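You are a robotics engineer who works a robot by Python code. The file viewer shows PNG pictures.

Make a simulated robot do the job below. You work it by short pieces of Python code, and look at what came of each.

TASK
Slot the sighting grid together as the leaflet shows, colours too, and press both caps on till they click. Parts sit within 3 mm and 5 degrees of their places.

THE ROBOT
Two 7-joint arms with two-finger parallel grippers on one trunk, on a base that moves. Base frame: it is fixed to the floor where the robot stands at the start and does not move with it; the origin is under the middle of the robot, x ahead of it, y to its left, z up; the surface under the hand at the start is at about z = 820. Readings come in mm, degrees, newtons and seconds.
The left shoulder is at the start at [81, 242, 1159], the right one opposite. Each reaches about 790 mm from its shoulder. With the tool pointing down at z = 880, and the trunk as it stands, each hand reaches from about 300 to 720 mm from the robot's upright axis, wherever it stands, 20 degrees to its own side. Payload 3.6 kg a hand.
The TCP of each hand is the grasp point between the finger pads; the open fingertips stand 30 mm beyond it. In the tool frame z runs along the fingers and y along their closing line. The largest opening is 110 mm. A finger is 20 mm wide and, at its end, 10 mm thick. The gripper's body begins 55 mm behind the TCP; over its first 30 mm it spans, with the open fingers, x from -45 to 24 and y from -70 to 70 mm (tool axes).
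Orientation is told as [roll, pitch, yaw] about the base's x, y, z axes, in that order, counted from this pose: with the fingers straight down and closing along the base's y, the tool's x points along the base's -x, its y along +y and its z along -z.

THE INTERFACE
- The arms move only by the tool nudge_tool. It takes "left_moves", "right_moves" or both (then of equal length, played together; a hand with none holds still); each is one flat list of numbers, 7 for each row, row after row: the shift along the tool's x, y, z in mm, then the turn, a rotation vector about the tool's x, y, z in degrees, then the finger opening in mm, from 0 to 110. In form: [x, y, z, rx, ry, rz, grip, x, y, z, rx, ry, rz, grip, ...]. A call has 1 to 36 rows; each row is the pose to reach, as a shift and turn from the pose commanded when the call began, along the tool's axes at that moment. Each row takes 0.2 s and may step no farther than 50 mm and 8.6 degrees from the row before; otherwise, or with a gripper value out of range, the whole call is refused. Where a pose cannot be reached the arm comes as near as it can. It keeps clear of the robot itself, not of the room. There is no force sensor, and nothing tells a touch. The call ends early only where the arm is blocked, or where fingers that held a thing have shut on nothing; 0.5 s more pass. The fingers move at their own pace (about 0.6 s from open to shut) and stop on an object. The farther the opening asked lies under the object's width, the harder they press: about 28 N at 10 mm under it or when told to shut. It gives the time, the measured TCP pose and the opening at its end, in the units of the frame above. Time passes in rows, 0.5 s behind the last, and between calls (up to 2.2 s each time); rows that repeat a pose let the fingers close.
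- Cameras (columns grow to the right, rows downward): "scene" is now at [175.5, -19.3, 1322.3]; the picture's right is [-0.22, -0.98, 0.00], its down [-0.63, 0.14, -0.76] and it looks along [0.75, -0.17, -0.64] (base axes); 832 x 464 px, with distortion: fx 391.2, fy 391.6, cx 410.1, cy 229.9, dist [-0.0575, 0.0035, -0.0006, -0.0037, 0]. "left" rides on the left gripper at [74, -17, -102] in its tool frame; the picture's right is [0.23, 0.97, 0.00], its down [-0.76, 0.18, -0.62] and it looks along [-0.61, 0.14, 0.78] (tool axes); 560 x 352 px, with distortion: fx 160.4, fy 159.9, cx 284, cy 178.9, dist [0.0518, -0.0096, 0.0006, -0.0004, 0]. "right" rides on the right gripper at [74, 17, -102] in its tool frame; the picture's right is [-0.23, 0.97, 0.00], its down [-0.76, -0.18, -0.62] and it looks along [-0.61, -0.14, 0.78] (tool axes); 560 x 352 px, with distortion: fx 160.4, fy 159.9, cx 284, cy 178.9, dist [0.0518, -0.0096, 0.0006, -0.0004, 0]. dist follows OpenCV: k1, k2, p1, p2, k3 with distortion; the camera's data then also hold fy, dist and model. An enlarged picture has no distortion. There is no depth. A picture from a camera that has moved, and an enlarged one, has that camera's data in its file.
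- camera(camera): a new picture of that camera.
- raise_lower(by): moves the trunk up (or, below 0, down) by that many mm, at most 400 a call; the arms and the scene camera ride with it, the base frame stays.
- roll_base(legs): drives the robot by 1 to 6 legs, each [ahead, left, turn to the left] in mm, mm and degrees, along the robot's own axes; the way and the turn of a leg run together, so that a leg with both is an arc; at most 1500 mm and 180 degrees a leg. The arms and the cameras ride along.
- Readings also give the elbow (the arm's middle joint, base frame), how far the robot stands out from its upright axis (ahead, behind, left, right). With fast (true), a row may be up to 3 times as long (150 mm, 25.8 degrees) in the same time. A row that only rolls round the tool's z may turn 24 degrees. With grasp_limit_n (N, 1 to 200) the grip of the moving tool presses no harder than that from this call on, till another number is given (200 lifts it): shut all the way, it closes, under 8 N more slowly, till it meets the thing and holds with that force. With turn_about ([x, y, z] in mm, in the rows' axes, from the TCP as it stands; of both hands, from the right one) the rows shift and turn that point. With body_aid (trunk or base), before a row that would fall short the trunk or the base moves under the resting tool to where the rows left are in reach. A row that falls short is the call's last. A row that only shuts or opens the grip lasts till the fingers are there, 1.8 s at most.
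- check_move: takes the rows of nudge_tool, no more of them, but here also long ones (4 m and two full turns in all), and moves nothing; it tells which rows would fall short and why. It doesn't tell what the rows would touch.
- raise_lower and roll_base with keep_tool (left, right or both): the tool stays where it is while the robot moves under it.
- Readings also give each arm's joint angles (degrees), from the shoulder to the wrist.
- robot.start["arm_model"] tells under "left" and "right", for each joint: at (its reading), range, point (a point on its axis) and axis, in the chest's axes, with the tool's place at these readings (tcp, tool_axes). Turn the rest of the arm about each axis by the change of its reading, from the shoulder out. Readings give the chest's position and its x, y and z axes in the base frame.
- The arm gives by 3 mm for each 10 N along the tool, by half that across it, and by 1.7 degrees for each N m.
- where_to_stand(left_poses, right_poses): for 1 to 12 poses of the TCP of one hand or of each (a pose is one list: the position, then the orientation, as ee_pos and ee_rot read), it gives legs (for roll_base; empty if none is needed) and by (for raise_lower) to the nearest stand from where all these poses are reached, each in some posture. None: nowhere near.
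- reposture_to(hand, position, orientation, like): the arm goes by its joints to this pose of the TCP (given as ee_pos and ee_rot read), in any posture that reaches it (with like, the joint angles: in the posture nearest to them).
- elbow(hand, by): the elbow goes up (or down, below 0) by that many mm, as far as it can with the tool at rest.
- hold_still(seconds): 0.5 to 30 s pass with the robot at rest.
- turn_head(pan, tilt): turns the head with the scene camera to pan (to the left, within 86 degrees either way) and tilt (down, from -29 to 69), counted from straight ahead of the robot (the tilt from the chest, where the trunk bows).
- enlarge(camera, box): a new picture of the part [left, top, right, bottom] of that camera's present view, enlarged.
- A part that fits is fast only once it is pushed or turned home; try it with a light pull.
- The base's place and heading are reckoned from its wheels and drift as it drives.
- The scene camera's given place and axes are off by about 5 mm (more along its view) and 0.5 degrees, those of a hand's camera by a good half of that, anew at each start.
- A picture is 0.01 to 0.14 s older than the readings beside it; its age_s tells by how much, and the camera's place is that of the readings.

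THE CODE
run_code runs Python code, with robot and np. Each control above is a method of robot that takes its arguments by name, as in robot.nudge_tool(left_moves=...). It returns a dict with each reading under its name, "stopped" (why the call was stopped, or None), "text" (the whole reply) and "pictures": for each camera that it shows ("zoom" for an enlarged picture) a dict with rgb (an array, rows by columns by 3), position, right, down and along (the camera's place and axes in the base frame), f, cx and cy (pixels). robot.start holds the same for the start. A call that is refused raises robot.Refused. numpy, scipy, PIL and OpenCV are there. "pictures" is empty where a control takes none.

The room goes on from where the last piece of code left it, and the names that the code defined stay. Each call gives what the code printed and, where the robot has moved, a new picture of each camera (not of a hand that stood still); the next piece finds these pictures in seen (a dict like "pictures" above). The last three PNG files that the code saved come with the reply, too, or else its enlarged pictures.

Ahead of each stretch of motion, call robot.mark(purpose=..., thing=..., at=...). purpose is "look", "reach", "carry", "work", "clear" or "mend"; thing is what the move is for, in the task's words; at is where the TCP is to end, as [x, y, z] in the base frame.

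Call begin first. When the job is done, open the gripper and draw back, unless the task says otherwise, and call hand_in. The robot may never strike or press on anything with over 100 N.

Request:
begin()

```text
The code runs in /workdir/runs/start0.
t: 0.0
left_ee_pos: [467.5, 228.8, 1097.9]
left_ee_rot: [0.0, 0.1, 0.2]
left_finger_gap: 109.8
left_joint angles: [117.1, 48.7, -88.4, 106.2, 149.3, -125.4, 103.3]
left_elbow: [298.5, 457.3, 1227.5]
right_ee_pos: [417.7, -555.5, 1000.2]
right_ee_rot: [-0.1, 0.0, -0.1]
right_finger_gap: 110.1
right_joint angles: [64.6, 85.3, -46.0, 91.7, -134.9, 122.7, 142.7]
right_elbow: [131.5, -550.3, 1147.8]
trunk travel left (down, up): [-275.0, 488.0]
robot x, y, heading: [0.7, 2.3, -0.4]
stands out: [523.0, 270.0, 522.0, 625.0]
chest position: [62.5, -0.9, 1160.4]
chest axes: [[0.9852, 0.0, -0.1712], [0.0, 1.0, 0.0001], [0.1712, -0.0001, 0.9852]]
head pan, tilt: [-12.6, 40.1]
at 0 s; pictures: scene, right, left
```

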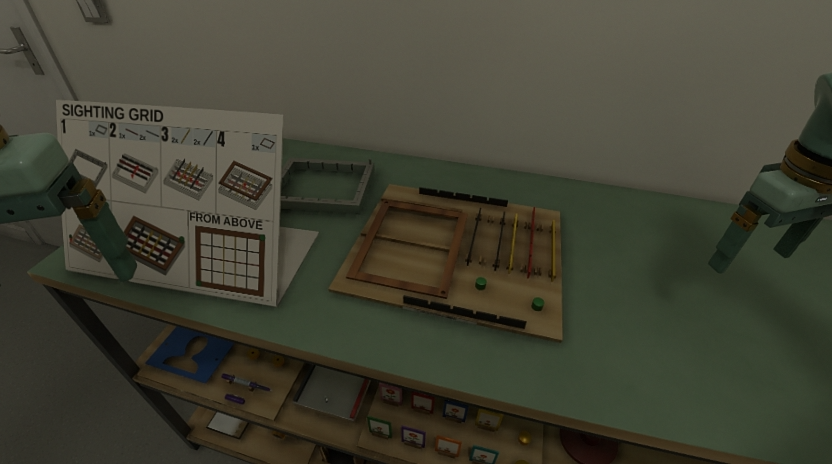

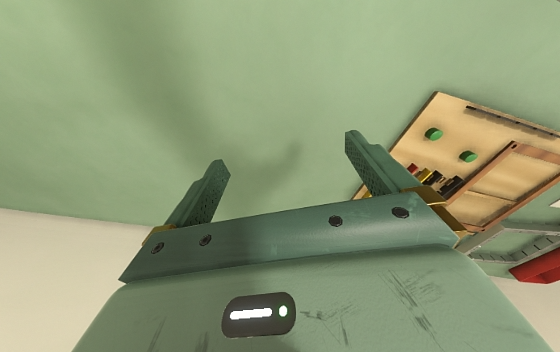

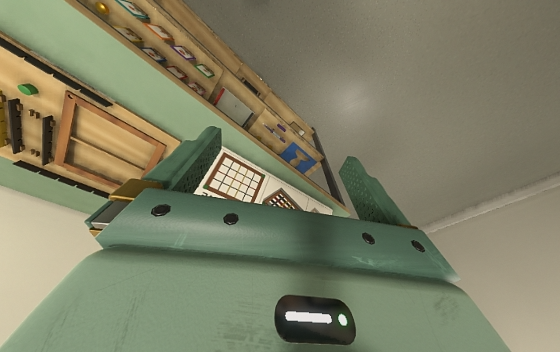

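```python
from PIL import Image
import cv2, json
def save(p,name,scale=1):
    im=Image.fromarray(np.asarray(p['rgb']).astype(np.uint8))
    if scale!=1: im=im.resize((int(im.width*scale),int(im.height*scale)),Image.LANCZOS)
    im.save(name)
r=robot.enlarge(camera='scene',box=[50,95,180,215]); z1=r['pictures']['zoom']; print(z1['rgb'].shape, {k:v for k,v in z1.items() if k!='rgb'})
r=robot.enlarge(camera='scene',box=[160,110,290,215]); z2=r['pictures']['zoom']
r=robot.enlarge(camera='scene',box=[55,190,290,310]); z3=r['pictures']['zoom']
print(r['text'])
print(robot.start.keys())
print(robot.start['arm_model'])
```

```text
(461, 832, 3) {'position': array([ 175.5,  -19.3, 1322.3]), 'right': array([-0.2179, -0.976 ,  0.    ]), 'down': array([-0.6291,  0.1404, -0.7646]), 'along': array([ 0.7462, -0.1666, -0.6445]), 'f': 1424.6, 'cx': 1527.5, 'cy': 515.3, 'age_s': 0.042}
3.33 times; it has an f, cx and cy of its own
dict_keys(['stopped', 'text', 't', 'left_ee_pos', 'left_ee_rot', 'left_finger_gap', 'left_joint angles', 'left_elbow', 'right_ee_pos', 'right_ee_rot', 'right_finger_gap', 'right_joint angles', 'right_elbow', 'trunk travel left (down, up)', 'robot x, y, heading', 'stands out', 'chest position', 'chest axes', 'head pan, tilt', 'pictures', 'arm_model'])
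{'left': {'at': [117.14, 48.66, -88.4, 106.24, 149.34, -125.41, 103.33], 'range': [[-66.0, 170.0], [-23.0, 147.0], [-147.0, 147.0], [2.0, 144.0], [-164.0, 164.0], [-164.0, 164.0], [-172.0, 172.0]], 'point': [[19.4, 173.8, 0.2], [19.4, 241.8, 0.2], [74.4, 312.1, 28.4], [221.8, 456.9, 104.9], [286.4, 394.7, 141.1], [377.4, 229.5, 193.7], [386.8, 229.4, 139.6]], 'axis': [[0.0, -1.0, 0.0001], [-0.4566, 0.0001, 0.8897], [-0.5876, -0.7509, -0.3015], [0.475, -0.0186, -0.8798], [-0.4645, 0.8438, -0.2686], [-0.9162, 0.1991, 0.3478], [-0.1719, 0.0006, 0.9851]], 'slides': [False, False, False, False, False, False, False], 'tcp': [410.1, 229.4, 6.6], 'tool_axes': [[-0.9851, -0.0009, -0.1719], [-0.0008, 1.0, -0.0007], [0.1719, -0.0006, -0.9851]]}, 'right': {'at': [64.61, 85.34, -46.04, 91.73, -134.9, 122.68, 142.7], 'range': [[-66.0, 170.0], [-23.0, 147.0], [-147.0, 147.0], [2.0, 144.0], [-164.0, 164.0], [-164.0, 164.0], [-172.0, 172.0]], 'point': [[19.4, -173.5, 0.2], [19.4, -241.6, 0.2], [26.2, -334.9, -3.0], [69.8, -550.8, -1.3], [159.7, -571.7, 27.6], [344.4, -554.3, 90.4], [353.8, -554.3, 36.2]], 'axis': [[0.0, -1.0, 0.0001], [-0.4284, -0.0001, -0.9036], [0.0734, -0.9967, -0.0347], [-0.3169, -0.0563, 0.9468], [0.943, 0.0886, 0.3208], [0.6028, 0.6887, -0.4029], [0.1712, 0.0, -0.9852]], 'slides': [False, False, False, False, False, False, False], 'tcp': [376.9, -554.3, -96.8], 'tool_axes': [[-0.9852, 0.0002, -0.1712], [0.0002, 1.0, 0.0], [0.1712, 0.0, -0.9852]]}}
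at 0 s; pictures: 002_zoom.png, 003_zoom.png, 004_zoom.png
```

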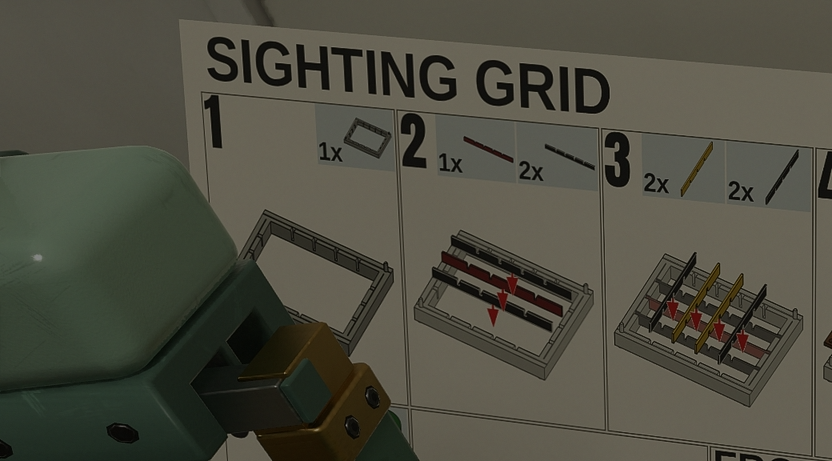

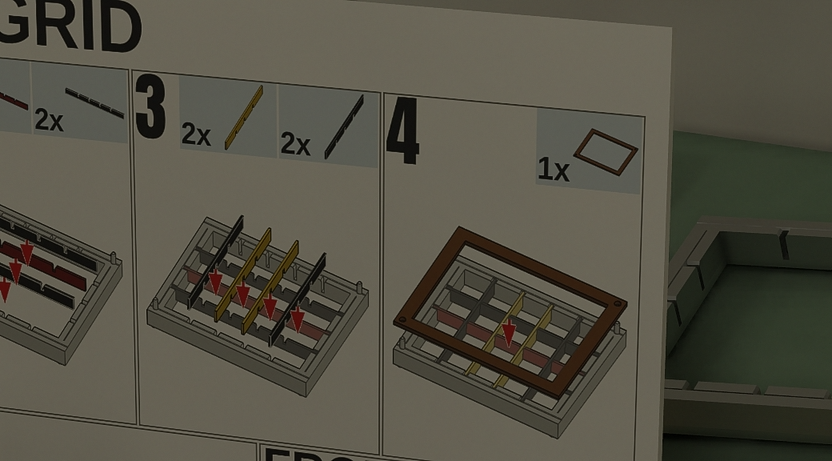

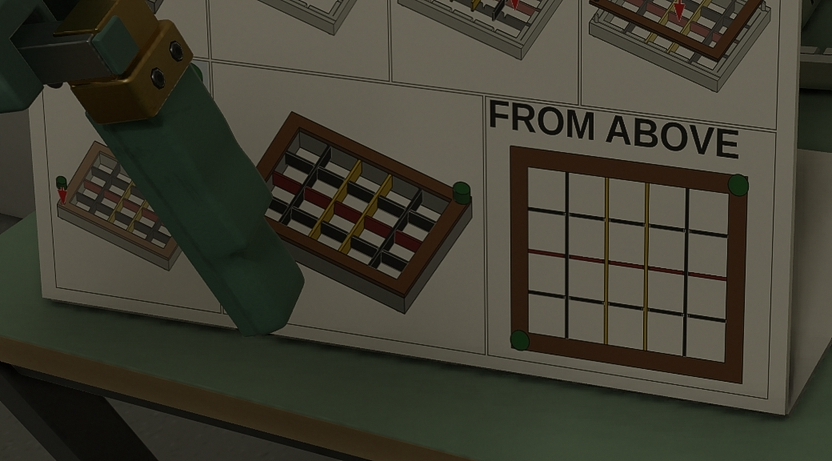

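```python
def bright(p,name,g=0.6,scale=1.0):
    a=np.asarray(p['rgb']).astype(float)/255
    a=np.clip((a/np.percentile(a,99.7))**g,0,1)
    im=Image.fromarray((a*255).astype(np.uint8))
    if scale!=1: im=im.resize((int(im.width*scale),int(im.height*scale)),Image.LANCZOS)
    im.save(name)
def zoom(box,cam='scene'):
    return robot.enlarge(camera=cam,box=list(box))['pictures']['zoom']
zA=zoom([262,145,400,222]); bright(zA,'a.png',scale=1.5)
zB=zoom([325,175,575,345]); bright(zB,'b.png',scale=1.5)
zC=zoom([445,200,583,285]); bright(zC,'c.png',scale=1.5)
```

```text
at 0 s; pictures: a.png, b.png, c.png
```

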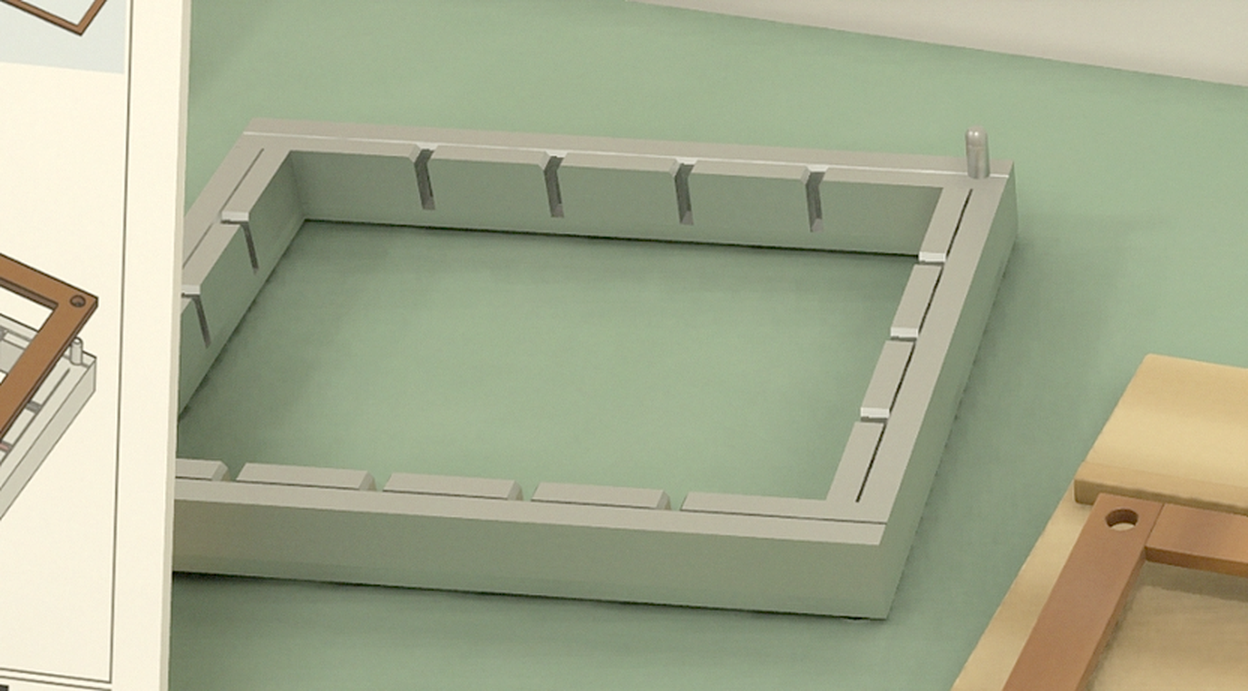

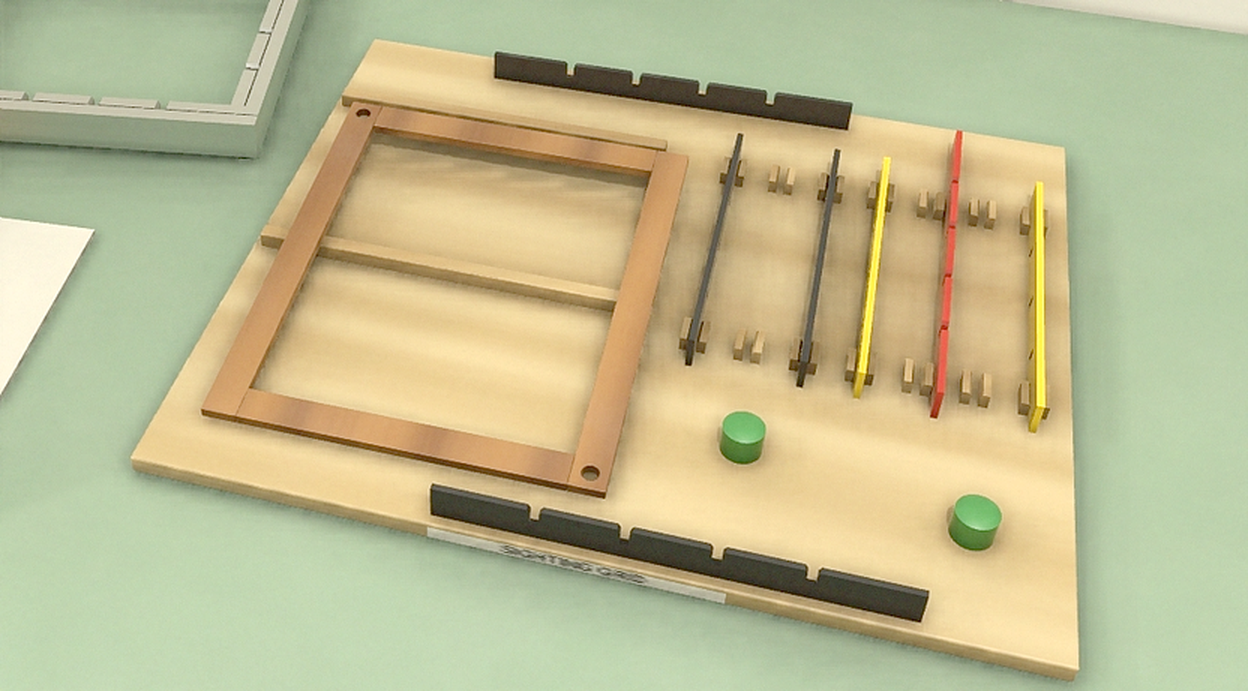

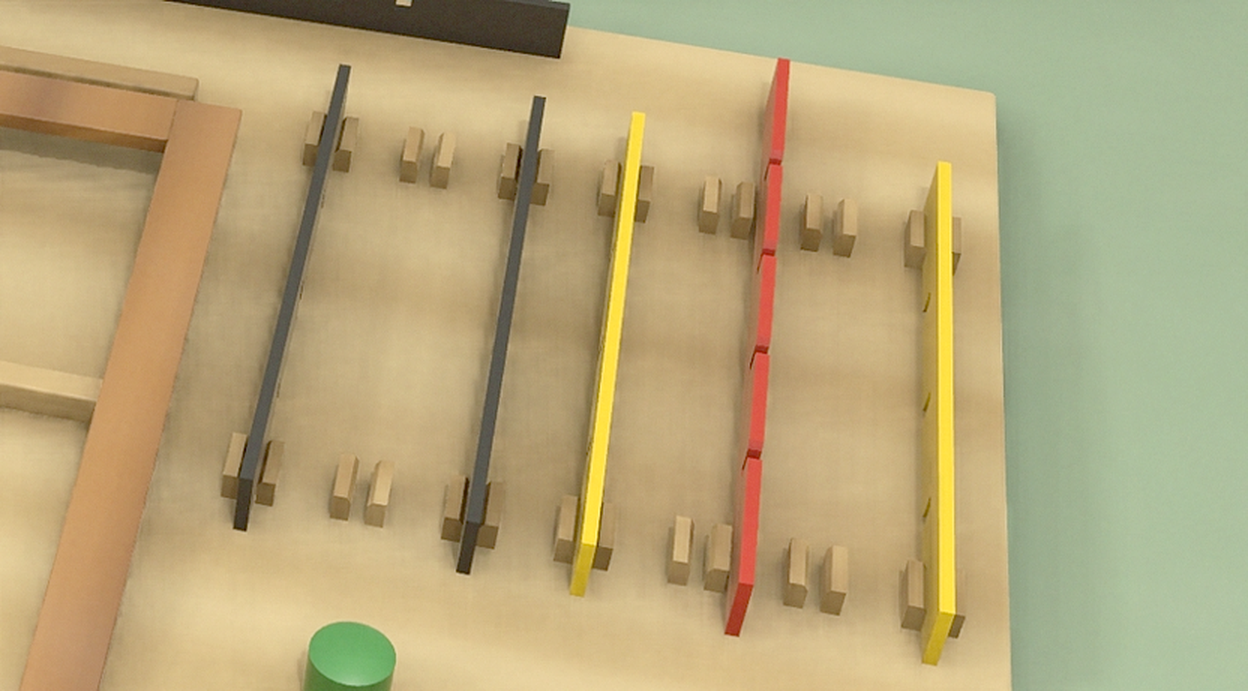

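```python
def ray(p,u,v):
    f=p['f']; fy=p.get('fy',f)
    if p.get('dist') is not None:
        K=np.array([[f,0,p['cx']],[0,fy,p['cy']],[0,0,1.]])
        xy=cv2.undistortPointsIter(np.array([[[u,v]]],float),K,np.array(p['dist'],float),None,None,(3,100,1e-9))[0,0]
    else:
        xy=[(u-p['cx'])/f,(v-p['cy'])/fy]
    d=np.array(p['right'])*xy[0]+np.array(p['down'])*xy[1]+np.array(p['along'])
    return np.array(p['position'],float),d/np.linalg.norm(d)
def onz(p,u,v,z,s=1.0):
    o,d=ray(p,(u+.5)/s-.5,(v+.5)/s-.5); return o+d*(z-o[2])/d[2]
def proj(p,P):
    P=np.atleast_2d(np.array(P,float))-np.array(p['position'])
    c=np.stack([P@np.array(p['right']),P@np.array(p['down']),P@np.array(p['along'])],1)
    x=c[:,0]/c[:,2]; y=c[:,1]/c[:,2]
    if p.get('dist') is not None:
        k1,k2,p1,p2,k3=p['dist']; r2=x*x+y*y; m=1+k1*r2+k2*r2**2+k3*r2**3
        x,y=x*m+2*p1*x*y+p2*(r2+2*x*x), y*m+p1*(r2+2*y*y)+2*p2*x*y
    return np.stack([p['cx']+p['f']*x,p['cy']+p.get('fy',p['f'])*y],1)
np.set_printoptions(precision=1,suppress=True,linewidth=160)
print({k:v for k,v in robot.start['pictures']['scene'].items() if k!='rgb'})
print('frame bottom near right',onz(zA,888,617,820,1.5),'far right',onz(zA,1018,222,820,1.5),'inner far left',onz(zA,303,219,820,1.5),'near edge',onz(zA,175,571,820,1.5))
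for z in (840,845,850):
  print(z,'top',onz(zA,882,545,z,1.5),onz(zA,1014,162,z,1.5),onz(zA,251,118,z,1.5),onz(zA,291,152,z,1.5))
print('tray',[onz(zB,*q,828,1.5) for q in [(131,459),(376,40),(1064,148),(1079,671)]])
print('black far',[onz(zB,*q,828,1.5) for q in [(495,79),(849,129)]])
print('black near',[onz(zB,*q,828,1.5) for q in [(431,514),(922,621)]])
print('red',[onz(zB,*q,848,1.5) for q in [(959,131),(939,392)]])
print('caps',[onz(zB,*q,843,1.5) for q in [(743,427),(976,512)]])
s0=robot.start['pictures']['scene']
print('leaflet',[onz(s0,*q,820) for q in [(66,270),(277,305),(319,232)]])
print('table',[onz(s0,*q,820) for q in [(28,272),(400,376),(780,455),(400,152),(700,198)]])
zl=zoom([108,120,220,205]); bright(zl,'a.png',scale=1.5)
zl=zoom([60,200,195,295]); bright(zl,'b.png',scale=1.5)
zl=zoom([185,205,280,300]); bright(zl,'c.png',scale=1.5)
```

```text
{'position': array([ 175.5,  -19.3, 1322.3]), 'right': array([-0.2, -1. ,  0. ]), 'down': array([-0.6,  0.1, -0.8]), 'along': array([ 0.7, -0.2, -0.6]), 'f': 391.2, 'cx': 410.1, 'cy': 229.9, 'fy': 391.6, 'dist': array([-0.1,  0. , -0. , -0. ,  0. ]), 'model': 'radial', 'age_s': 0.042}
frame bottom near right [831.4 -58.6 820. ] far right [ 999.6 -114.9  820. ] inner far left [1043.9   76.1  820. ] near edge [886.4 105.6 820. ]
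840 top [832.7 -59.  840. ] [ 997.5 -114.7  840. ] [1066.6   86.4  840. ] [1045.4   75.6  840. ]
845 top [825.9 -58.6 845. ] [ 989.  -113.7  845. ] [1057.3   85.3  845. ] [1036.4   74.6  845. ]
850 top [819.1 -58.1 850. ] [ 980.5 -112.7  850. ] [1048.1   84.2  850. ] [1027.4   73.6  850. ]
tray [array([628.4,  19. , 828. ]), array([ 915.3, -136.5,  828. ]), array([ 737.7, -467.5,  828. ]), array([ 449.7, -313.3,  828. ])]
black far [array([ 862.9, -193.5,  828. ]), array([ 777.5, -365.1,  828. ])]
black near [array([572.8, -96.8, 828. ]), array([ 482.4, -266.8,  828. ])]
red [array([ 739.5, -404.7,  848. ]), array([ 573.8, -313.7,  848. ])]
caps [array([ 577.3, -229.2,  843. ]), array([ 515.4, -302.1,  843. ])]
leaflet [array([782.4, 491.7, 820. ]), array([618.9, 103.8, 820. ]), array([790. ,  28.4, 820. ])]
table [array([791.9, 563.3, 820. ]), array([453. , -67.2, 820. ]), array([ 230.5, -507.1,  820. ]), array([1070.8, -192.3,  820. ]), array([ 721.8, -827.8,  820. ])]
at 0 s; pictures: a.png, b.png, c.png
```

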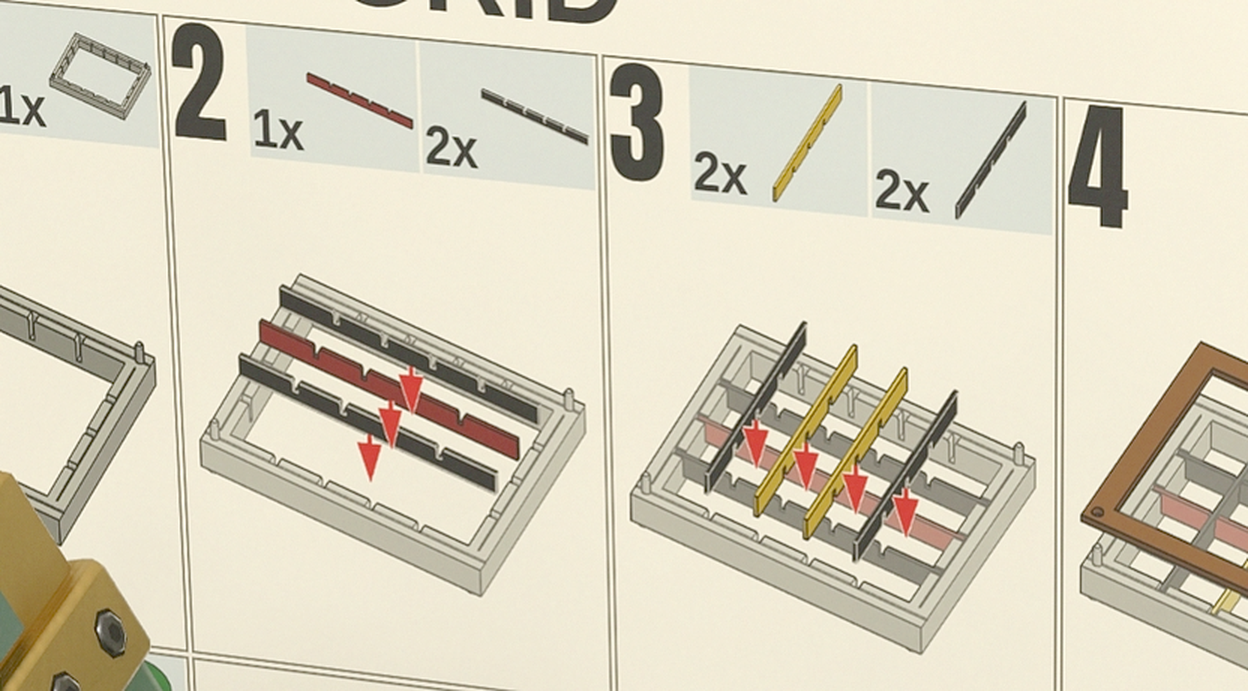

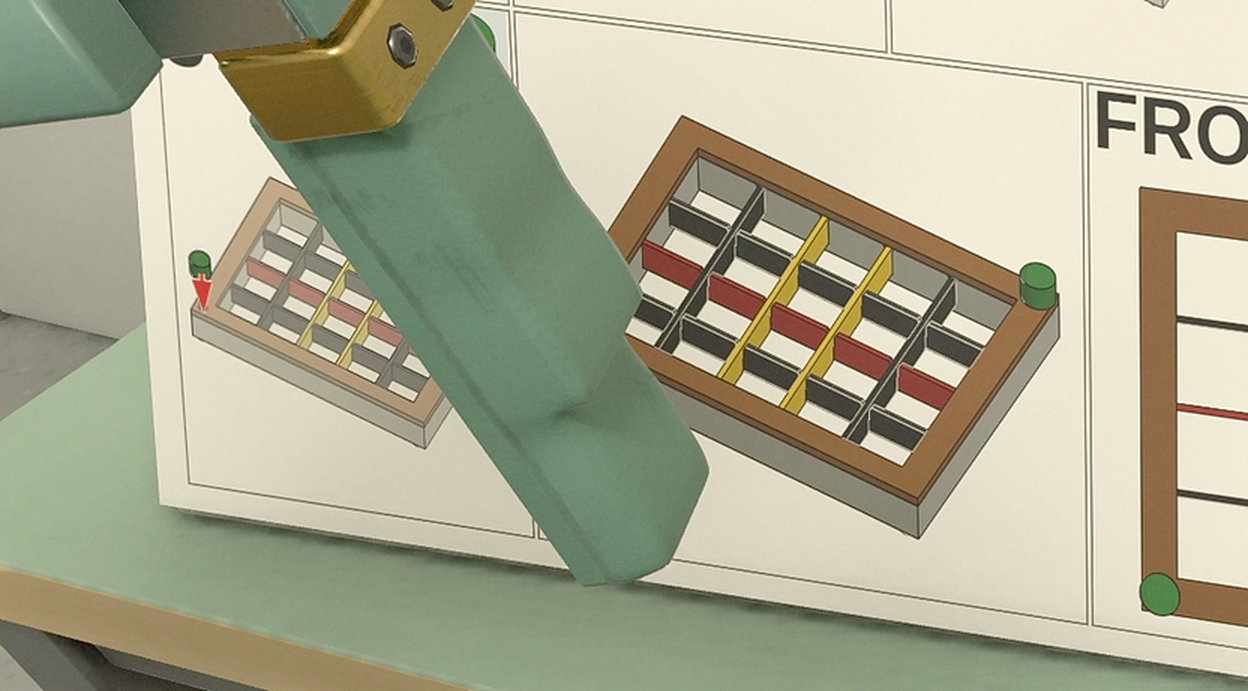

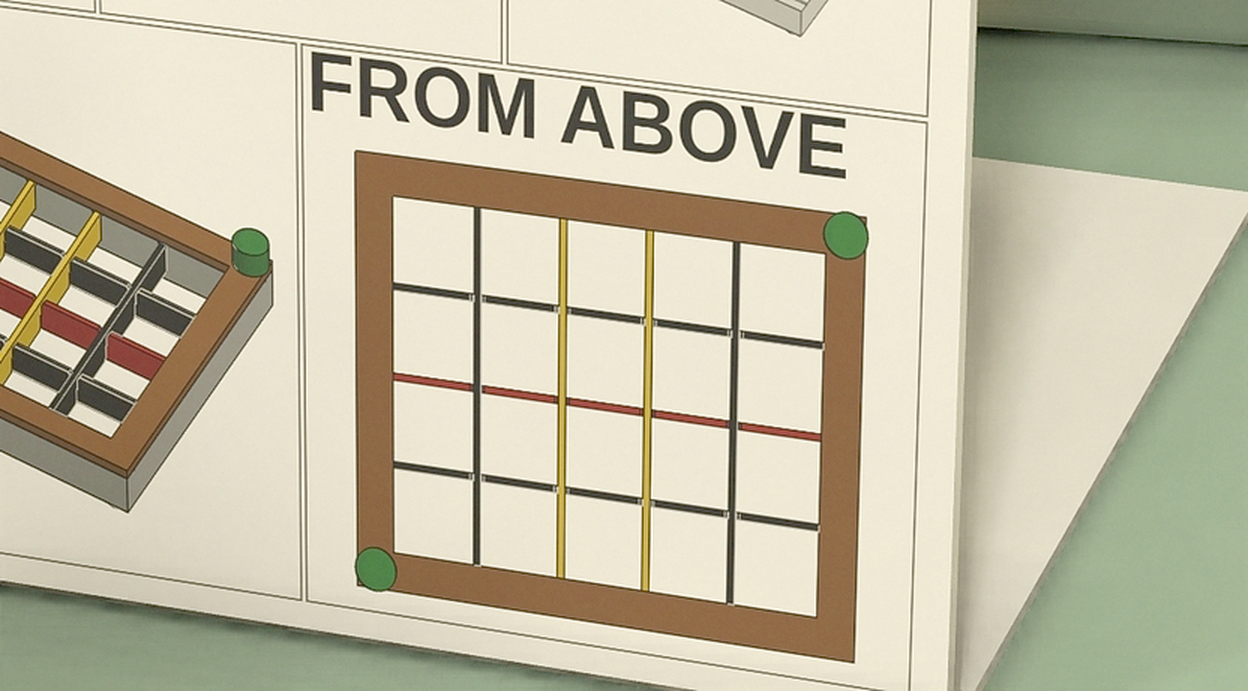

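```python
from scipy.optimize import least_squares
from scipy.spatial.transform import Rotation as Rot
th=np.radians(-27.7); U=np.array([np.cos(th),np.sin(th),0]); V=np.array([-np.sin(th),np.cos(th),0])
def uv(P): P=np.array(P,float); return np.array([P@U,P@V,P[2]])
A=onz(s0,66,270,822);B=onz(s0,277,305,822)
e=(A-B)/np.linalg.norm(A-B); n=np.array([e[1],-e[0],0])
def res(x):
    d=n*x[0]+np.array([0,0,x[1]])
    return np.r_[proj(s0,A+d)[0]-[55,100],proj(s0,B+d)[0]-[283,114]]
s=least_squares(res,[80,280]); print(s.x,s.fun)
d=n*s.x[0]+np.array([0,0,s.x[1]]); LEAF=np.array([A,B,B+d,A+d]); print(LEAF,[uv(p) for p in LEAF])
frame=[[984,2,860,0,0,71.5],[916,25,860,0,0,71.5],[950,70,860,0,0,-18.5],[916,-31,860,0,0,-18.5],[995,-105,885,0,0,0],[905,132,885,0,0,0]]
tray=[[820,-279,865,0,0,63],[528,-182,865,0,0,63],[656,-359,865,0,0,-28],[620,-390,865,0,0,-28]]
for nm,ps in [('frame',frame),('tray',tray),('all',frame+tray)]:
    for h in ('left','right'):
        try:
            r=robot.where_to_stand(**{h+'_poses':ps}); print(nm,h,r['text'])
        except Exception as ex: print(nm,h,ex)
```

```text
[150.3 260. ] [ 0.2  0.  -0.3 -0. ]
[[ 779.9  489.7  822. ]
 [ 617.1  103.3  822. ]
 [ 755.6   44.9 1082. ]
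 [ 918.5  431.3 1082. ]] [array([462.9, 796.1, 822. ]), array([498.3, 378.3, 822. ]), array([ 648.1,  391. , 1082. ]), array([ 612.7,  808.8, 1082. ])]
frame left legs: [[225.0, 75.0, 0.0], [0.0, 0.0, -60.0]]
by: -200.0
frame right legs: [[300.0, 225.0, 0.0], [0.0, 0.0, 15.0]]
by: -200.0
tray left legs: [[225.0, 75.0, 0.0], [0.0, 0.0, -60.0]]
by: -200.0
tray right legs: [[150.0, 0.0, 0.0]]
by: -200.0
all left legs: [[225.0, 75.0, 0.0], [0.0, 0.0, -60.0]]
by: -200.0
all right legs: [[300.0, 225.0, 0.0], [0.0, 0.0, 30.0]]
by: -100.0
at 0 s; pictures: scene
```

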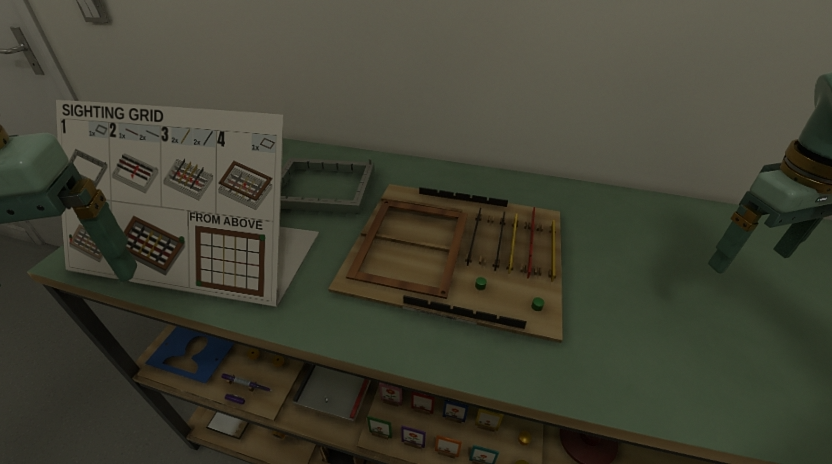

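```python
for x in range(600,960,25):
    r=robot.where_to_stand(right_poses=[[x,-242,870,0,0,0]]); print(x,r['text'].replace('\n',' '))
print(r.keys())
for dx in (230,270,310,350,400):
    r=robot.check_move(right_moves=[-dx,313,130,0,0,0,110]); print(417+dx,r['text'])
```

```text
600 legs: [] by: -100.0
625 legs: [[75.0, 0.0, 0.0]] by: 0.0
650 legs: [[75.0, 0.0, 0.0]] by: -100.0
675 legs: [[75.0, 0.0, 0.0]] by: -100.0
700 legs: [[150.0, 0.0, 0.0]] by: 0.0
725 legs: [[150.0, 0.0, 0.0]] by: -100.0
750 legs: [[150.0, 0.0, 0.0]] by: -100.0
775 legs: [[150.0, 0.0, 0.0]] by: -200.0
800 legs: [[225.0, 75.0, 0.0]] by: -100.0
825 legs: [[225.0, 75.0, 0.0]] by: -100.0
850 legs: [[225.0, 75.0, 0.0]] by: -200.0
875 legs: [[225.0, 75.0, 0.0], [0.0, 0.0, 15.0]] by: -100.0
900 legs: [[225.0, 75.0, 0.0], [0.0, 0.0, 15.0]] by: -200.0
925 legs: [[225.0, 75.0, 0.0], [0.0, 0.0, 30.0]] by: -200.0
950 legs: [[225.0, 75.0, 0.0], [0.0, 0.0, 30.0]] by: -200.0
dict_keys(['stopped', 'text', 'legs', 'by', 'pictures'])
647 every row is in reach
687 right hand would fall short: row 1 (row 1: the arm is stretched; short by 17.0 mm and 0.0 degrees; the last pose is in reach with the trunk moved by -150.0 mm; with body_aid the robot looks for a place from which the rows are in reach)
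727 right hand would fall short: row 1 (row 1: the arm is stretched; short by 75.0 mm and 0.0 degrees; the last pose is in reach with the trunk moved by -250.0 mm; with body_aid the robot looks for a place from which the rows are in reach)
767 right hand would fall short: row 1 (row 1: the arm is stretched; short by 128.0 mm and 0.0 degrees; the last pose is in reach with the trunk moved by -250.0 mm; with body_aid the robot looks for a place from which the rows are in reach)
817 right hand would fall short: row 1 (row 1: the arm is stretched; short by 191.0 mm and 0.0 degrees; no clear posture reaches the last pose from here; it does with the base 200.0 mm ahead and 0.0 to the left; with body_aid the robot looks for a place from which the rows are in reach)
at 0 s; pictures: scene
```

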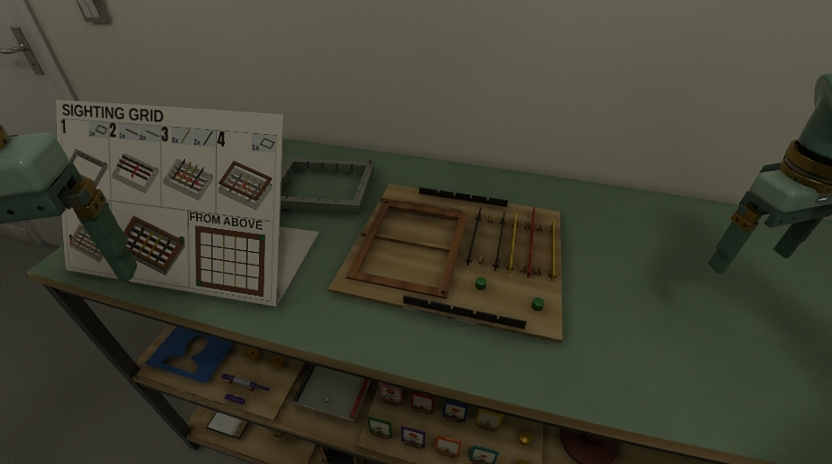

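```python
import time,pickle
def mosaic(cam,box,mag=6.0):
    W,H=(832,464) if cam=='scene' else (560,352)
    w,h=W/mag,H/mag
    l,t,r_,b=box; l=max(l,0);t=max(t,0);r_=min(r_,W);b=min(b,H)
    nx=max(1,int(np.ceil((r_-l-w)/(w*0.8)))+1); ny=max(1,int(np.ceil((b-t-h)/(h*0.8)))+1)
    tiles=[]
    for y in np.linspace(t,max(t,b-h),ny):
        for x in np.linspace(l,max(l,r_-w),nx):
            x=min(x,W-w); y=min(y,H-h)
            tiles.append(zoom([int(round(x)),int(round(y)),int(round(x+w)),int(round(y+h))],cam))
    f=(391.2 if cam=='scene' else 160.4)*mag
    x0=min(-p['cx']/p['f'] for p in tiles); y0=min(-p['cy']/p['f'] for p in tiles)
    x1=max((p['rgb'].shape[1]-p['cx'])/p['f'] for p in tiles); y1=max((p['rgb'].shape[0]-p['cy'])/p['f'] for p in tiles)
    Wm,Hm=int((x1-x0)*f),int((y1-y0)*f); cx,cy=-x0*f,-y0*f
    acc=np.zeros((Hm,Wm,3),np.float32); wt=np.zeros((Hm,Wm),np.float32)
    for p in tiles:
        k=f/p['f']; M=np.array([[k,0,cx-k*p['cx']],[0,k,cy-k*p['cy']]])
        hh,ww=p['rgb'].shape[:2]
        wx=np.clip(np.minimum(np.arange(ww),np.arange(ww)[::-1])-2,0,60); wy=np.clip(np.minimum(np.arange(hh),np.arange(hh)[::-1])-2,0,60)
        w_=cv2.warpAffine(np.outer(wy,wx).astype(np.float32),M,(Wm,Hm))
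        acc+=cv2.warpAffine(np.asarray(p['rgb'],np.float32),M,(Wm,Hm))*w_[...,None]; wt+=w_
    out={k:tiles[0][k] for k in ('position','right','down','along')}
    out.update(f=f,cx=cx,cy=cy,rgb=(acc/np.maximum(wt,1e-6)[...,None]).astype(np.uint8),cam=cam)
    return out
def crop(p,box,name=None,scale=1.0,g=0.7,pts=None,lines=None,grid=0):
    l,t,r_,b=[int(v) for v in box]; l=max(l,0); t=max(t,0)
    a=np.asarray(p['rgb'])[t:b,l:r_].astype(float)/255
    a=(np.clip((a/np.percentile(a,99.7))**g,0,1)*255).astype(np.uint8)
    a=np.ascontiguousarray(cv2.resize(a,None,fx=scale,fy=scale,interpolation=cv2.INTER_CUBIC if scale>=1 else cv2.INTER_AREA))
    T=lambda q:(int(round(((q[0]-l+.5)*scale-.5)*16)),int(round(((q[1]-t+.5)*scale-.5)*16)))
    if lines is not None:
        for ln in lines: cv2.line(a,T(ln[0]),T(ln[1]),ln[2] if len(ln)>2 else (255,0,255),1,cv2.LINE_AA,4)
    if pts is not None:
        for q in pts: cv2.circle(a,T(q),32,(0,80,255),1,cv2.LINE_AA,4)
    if grid:
        for x in range((l//grid+1)*grid,r_,grid):
            X=int((x-l+.5)*scale); cv2.line(a,(X,0),(X,8),(0,0,255),1); cv2.putText(a,str(x),(X-14,20),0,0.4,(0,0,255),1)
        for y in range((t//grid+1)*grid,b,grid):
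            Y=int((y-t+.5)*scale); cv2.line(a,(0,Y),(8,Y),(0,0,255),1); cv2.putText(a,str(y),(10,Y+4),0,0.4,(0,0,255),1)
    if name: Image.fromarray(a).save(name)
    return a
def show(p,name,scale=None,**k):
    H,W=p['rgb'].shape[:2]
    if scale is None: scale=min(1,1400/W)
    print(name,'size',W,H,'scale',round(scale,4)); return crop(p,[0,0,W,H],name,scale,**k)
t0=time.time()
S0f=mosaic('scene',[265,145,400,222]); S0t=mosaic('scene',[325,175,575,345])
print(time.time()-t0)
R0=mosaic('right',[330,70,560,290],4); L0=mosaic('left',[0,30,200,240],4)
R0f=mosaic('right',[130,110,450,260],4)
print(time.time()-t0)
zw=zoom([660,60,832,290]); bright(zw,'a.png',scale=1.5)
show(R0,'b.png'); show(S0t,'c.png');
```

```text
10.619742155075073
20.40307641029358
b.png size 888 862 scale 1
c.png size 1529 1038 scale 0.9156
at 0 s; pictures: a.png, b.png, c.png
```

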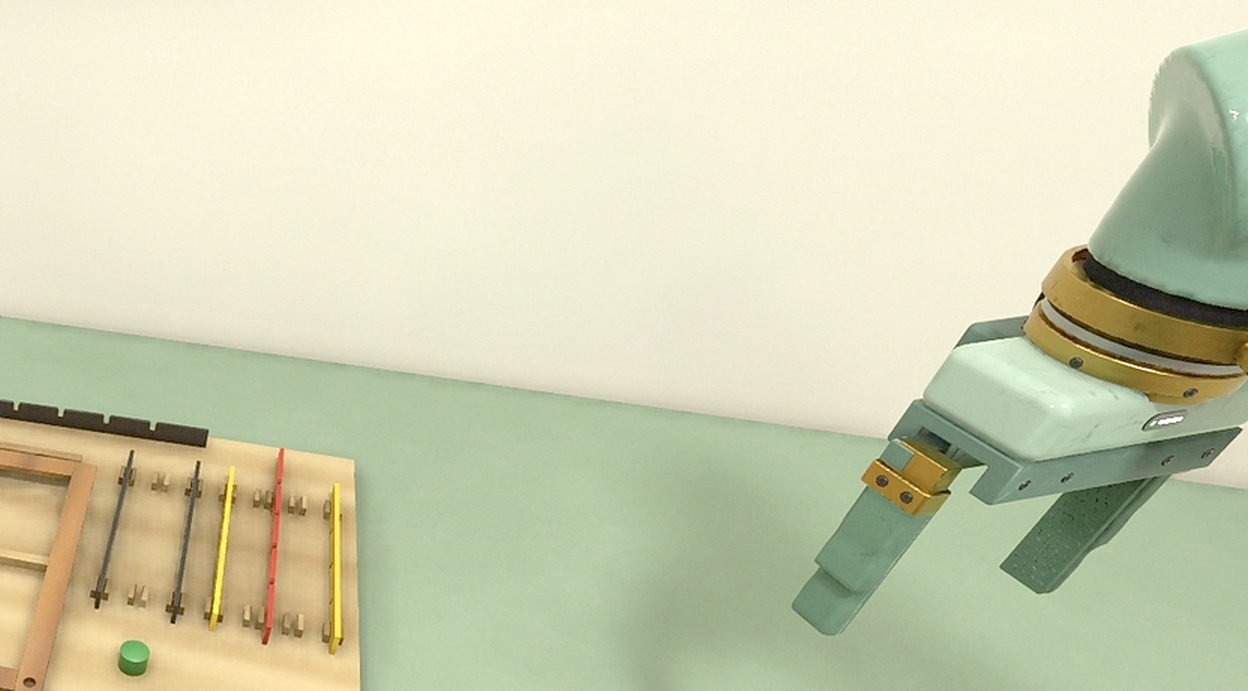

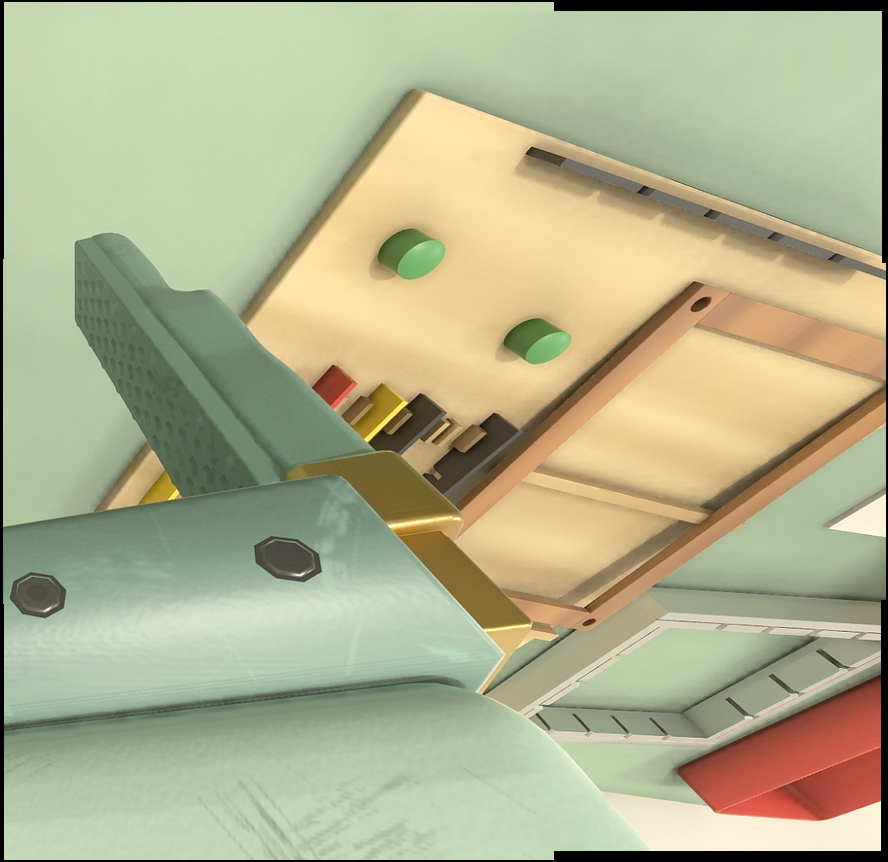

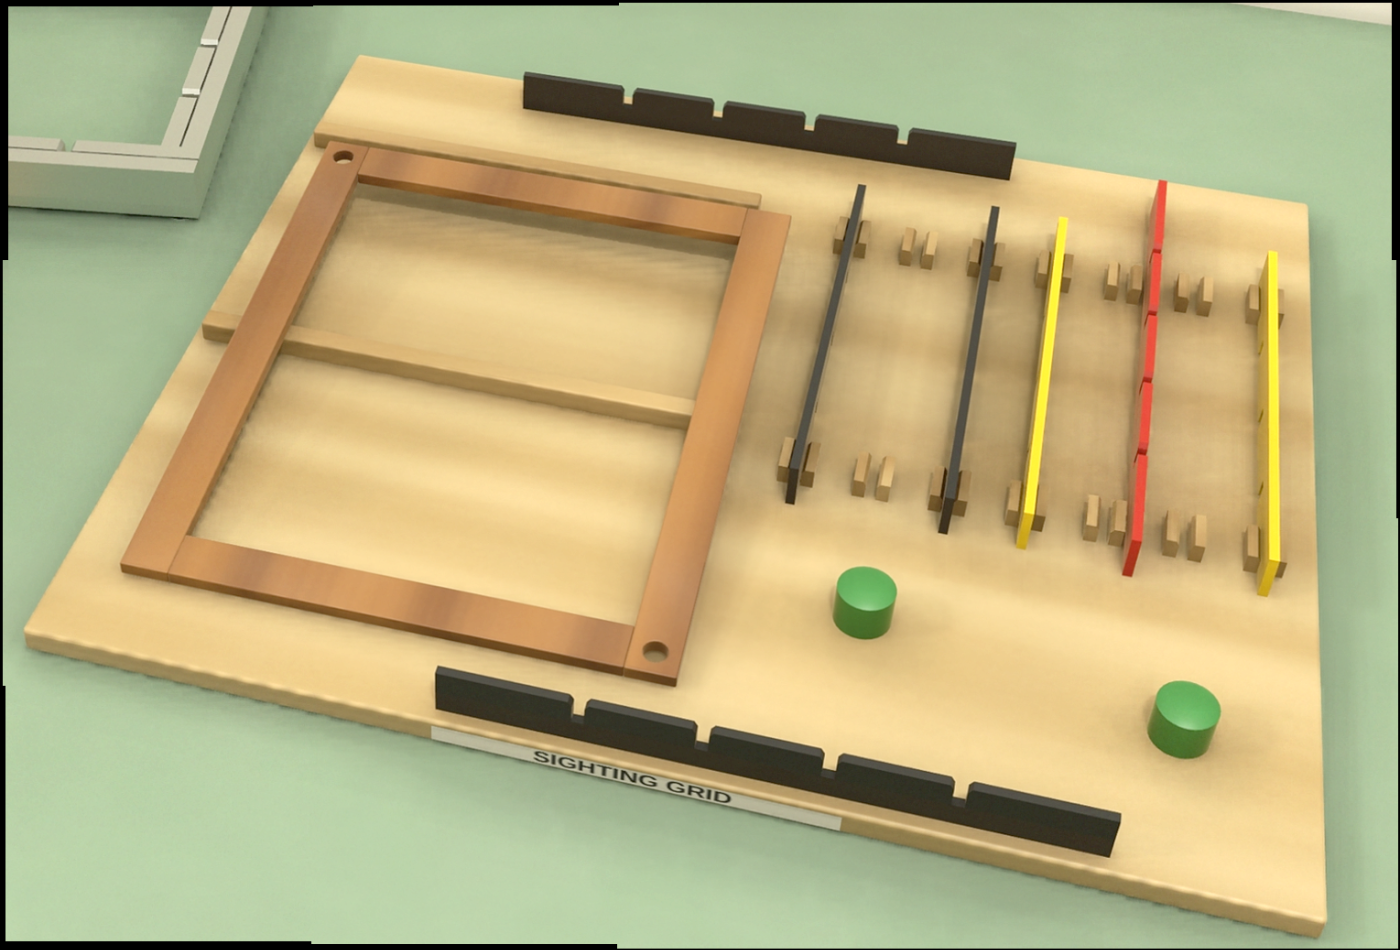

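```python
def tri(obs):
    A=np.zeros((3,3));b=np.zeros(3); rs=[]
    for o_ in obs:
        p,u,v=o_[:3]; s=o_[3] if len(o_)>3 else 1
        o,d=ray(p,(u+.5)/s-.5,(v+.5)/s-.5); M=np.eye(3)-np.outer(d,d); A+=M;b+=M@o; rs.append((M,o))
    X=np.linalg.solve(A,b); return X,np.array([np.linalg.norm(M@(X-o)) for M,o in rs])
s=0.9156
print('cap2 top',tri([(S0t,1185,705,s),(R0,419,259)]))
print('cap1 top',tri([(S0t,866,588,s),(R0,547,348)]))
print('hole near',tri([(S0t,655,651,s),(R0,701,303)]))
print('hole far',tri([(S0t,343,156,s),(R0,589,622)]))
print('tray corner',tri([(S0t,1325,920,s),(R0,424,91)]))
print('black near end',tri([(S0t,1120,817,s),(R0,564,160)]))
print('frame near right top',tri([(zA,882,545,1.5),(R0,668,612)]))
print('frame inner far left bottom',tri([(zA,303,219,1.5),(R0,683,712)]))
print('bin', uv(onz(R0,678,771,820)),uv(onz(R0,880,679,820)), [uv(onz(R0,718,812,z)) for z in (860,880,900)])
print('frame', uv(onz(R0,706,742,842)))
show(L0,'a.png'); show(R0f,'b.png'); show(S0f,'c.png',1.5);
```

```text
cap2 top (array([ 521.5, -308.3,  831.6]), array([1.5, 1.5]))
cap1 top (array([ 584.7, -233.7,  832.9]), array([0.7, 0.7]))
hole near (array([ 579.5, -165.6,  826.3]), array([1., 1.]))
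hole far (array([ 832.9, -115.3,  839.3]), array([0.5, 0.5]))
tray corner (array([ 452.9, -318.4,  818.9]), array([2.5, 2.5]))
black near end (array([ 485.5, -269.8,  836.8]), array([1.8, 1.8]))
frame near right top (array([841.5, -59.6, 834.2]), array([0.5, 0.5]))
frame inner far left bottom (array([1059.4,   77.8,  811.4]), array([0.3, 0.3]))
bin [980.1 651.2 820. ] [810.9 636.  820. ] [array([974.7, 638.2, 860. ]), array([940. , 559.6, 880. ]), array([905.3, 481. , 900. ])]
frame [899.  541.6 842. ]
a.png size 771 813 scale 1
b.png size 1255 595 scale 1
c.png size 840 465 scale 1.5
at 0 s; pictures: a.png, b.png, c.png
```

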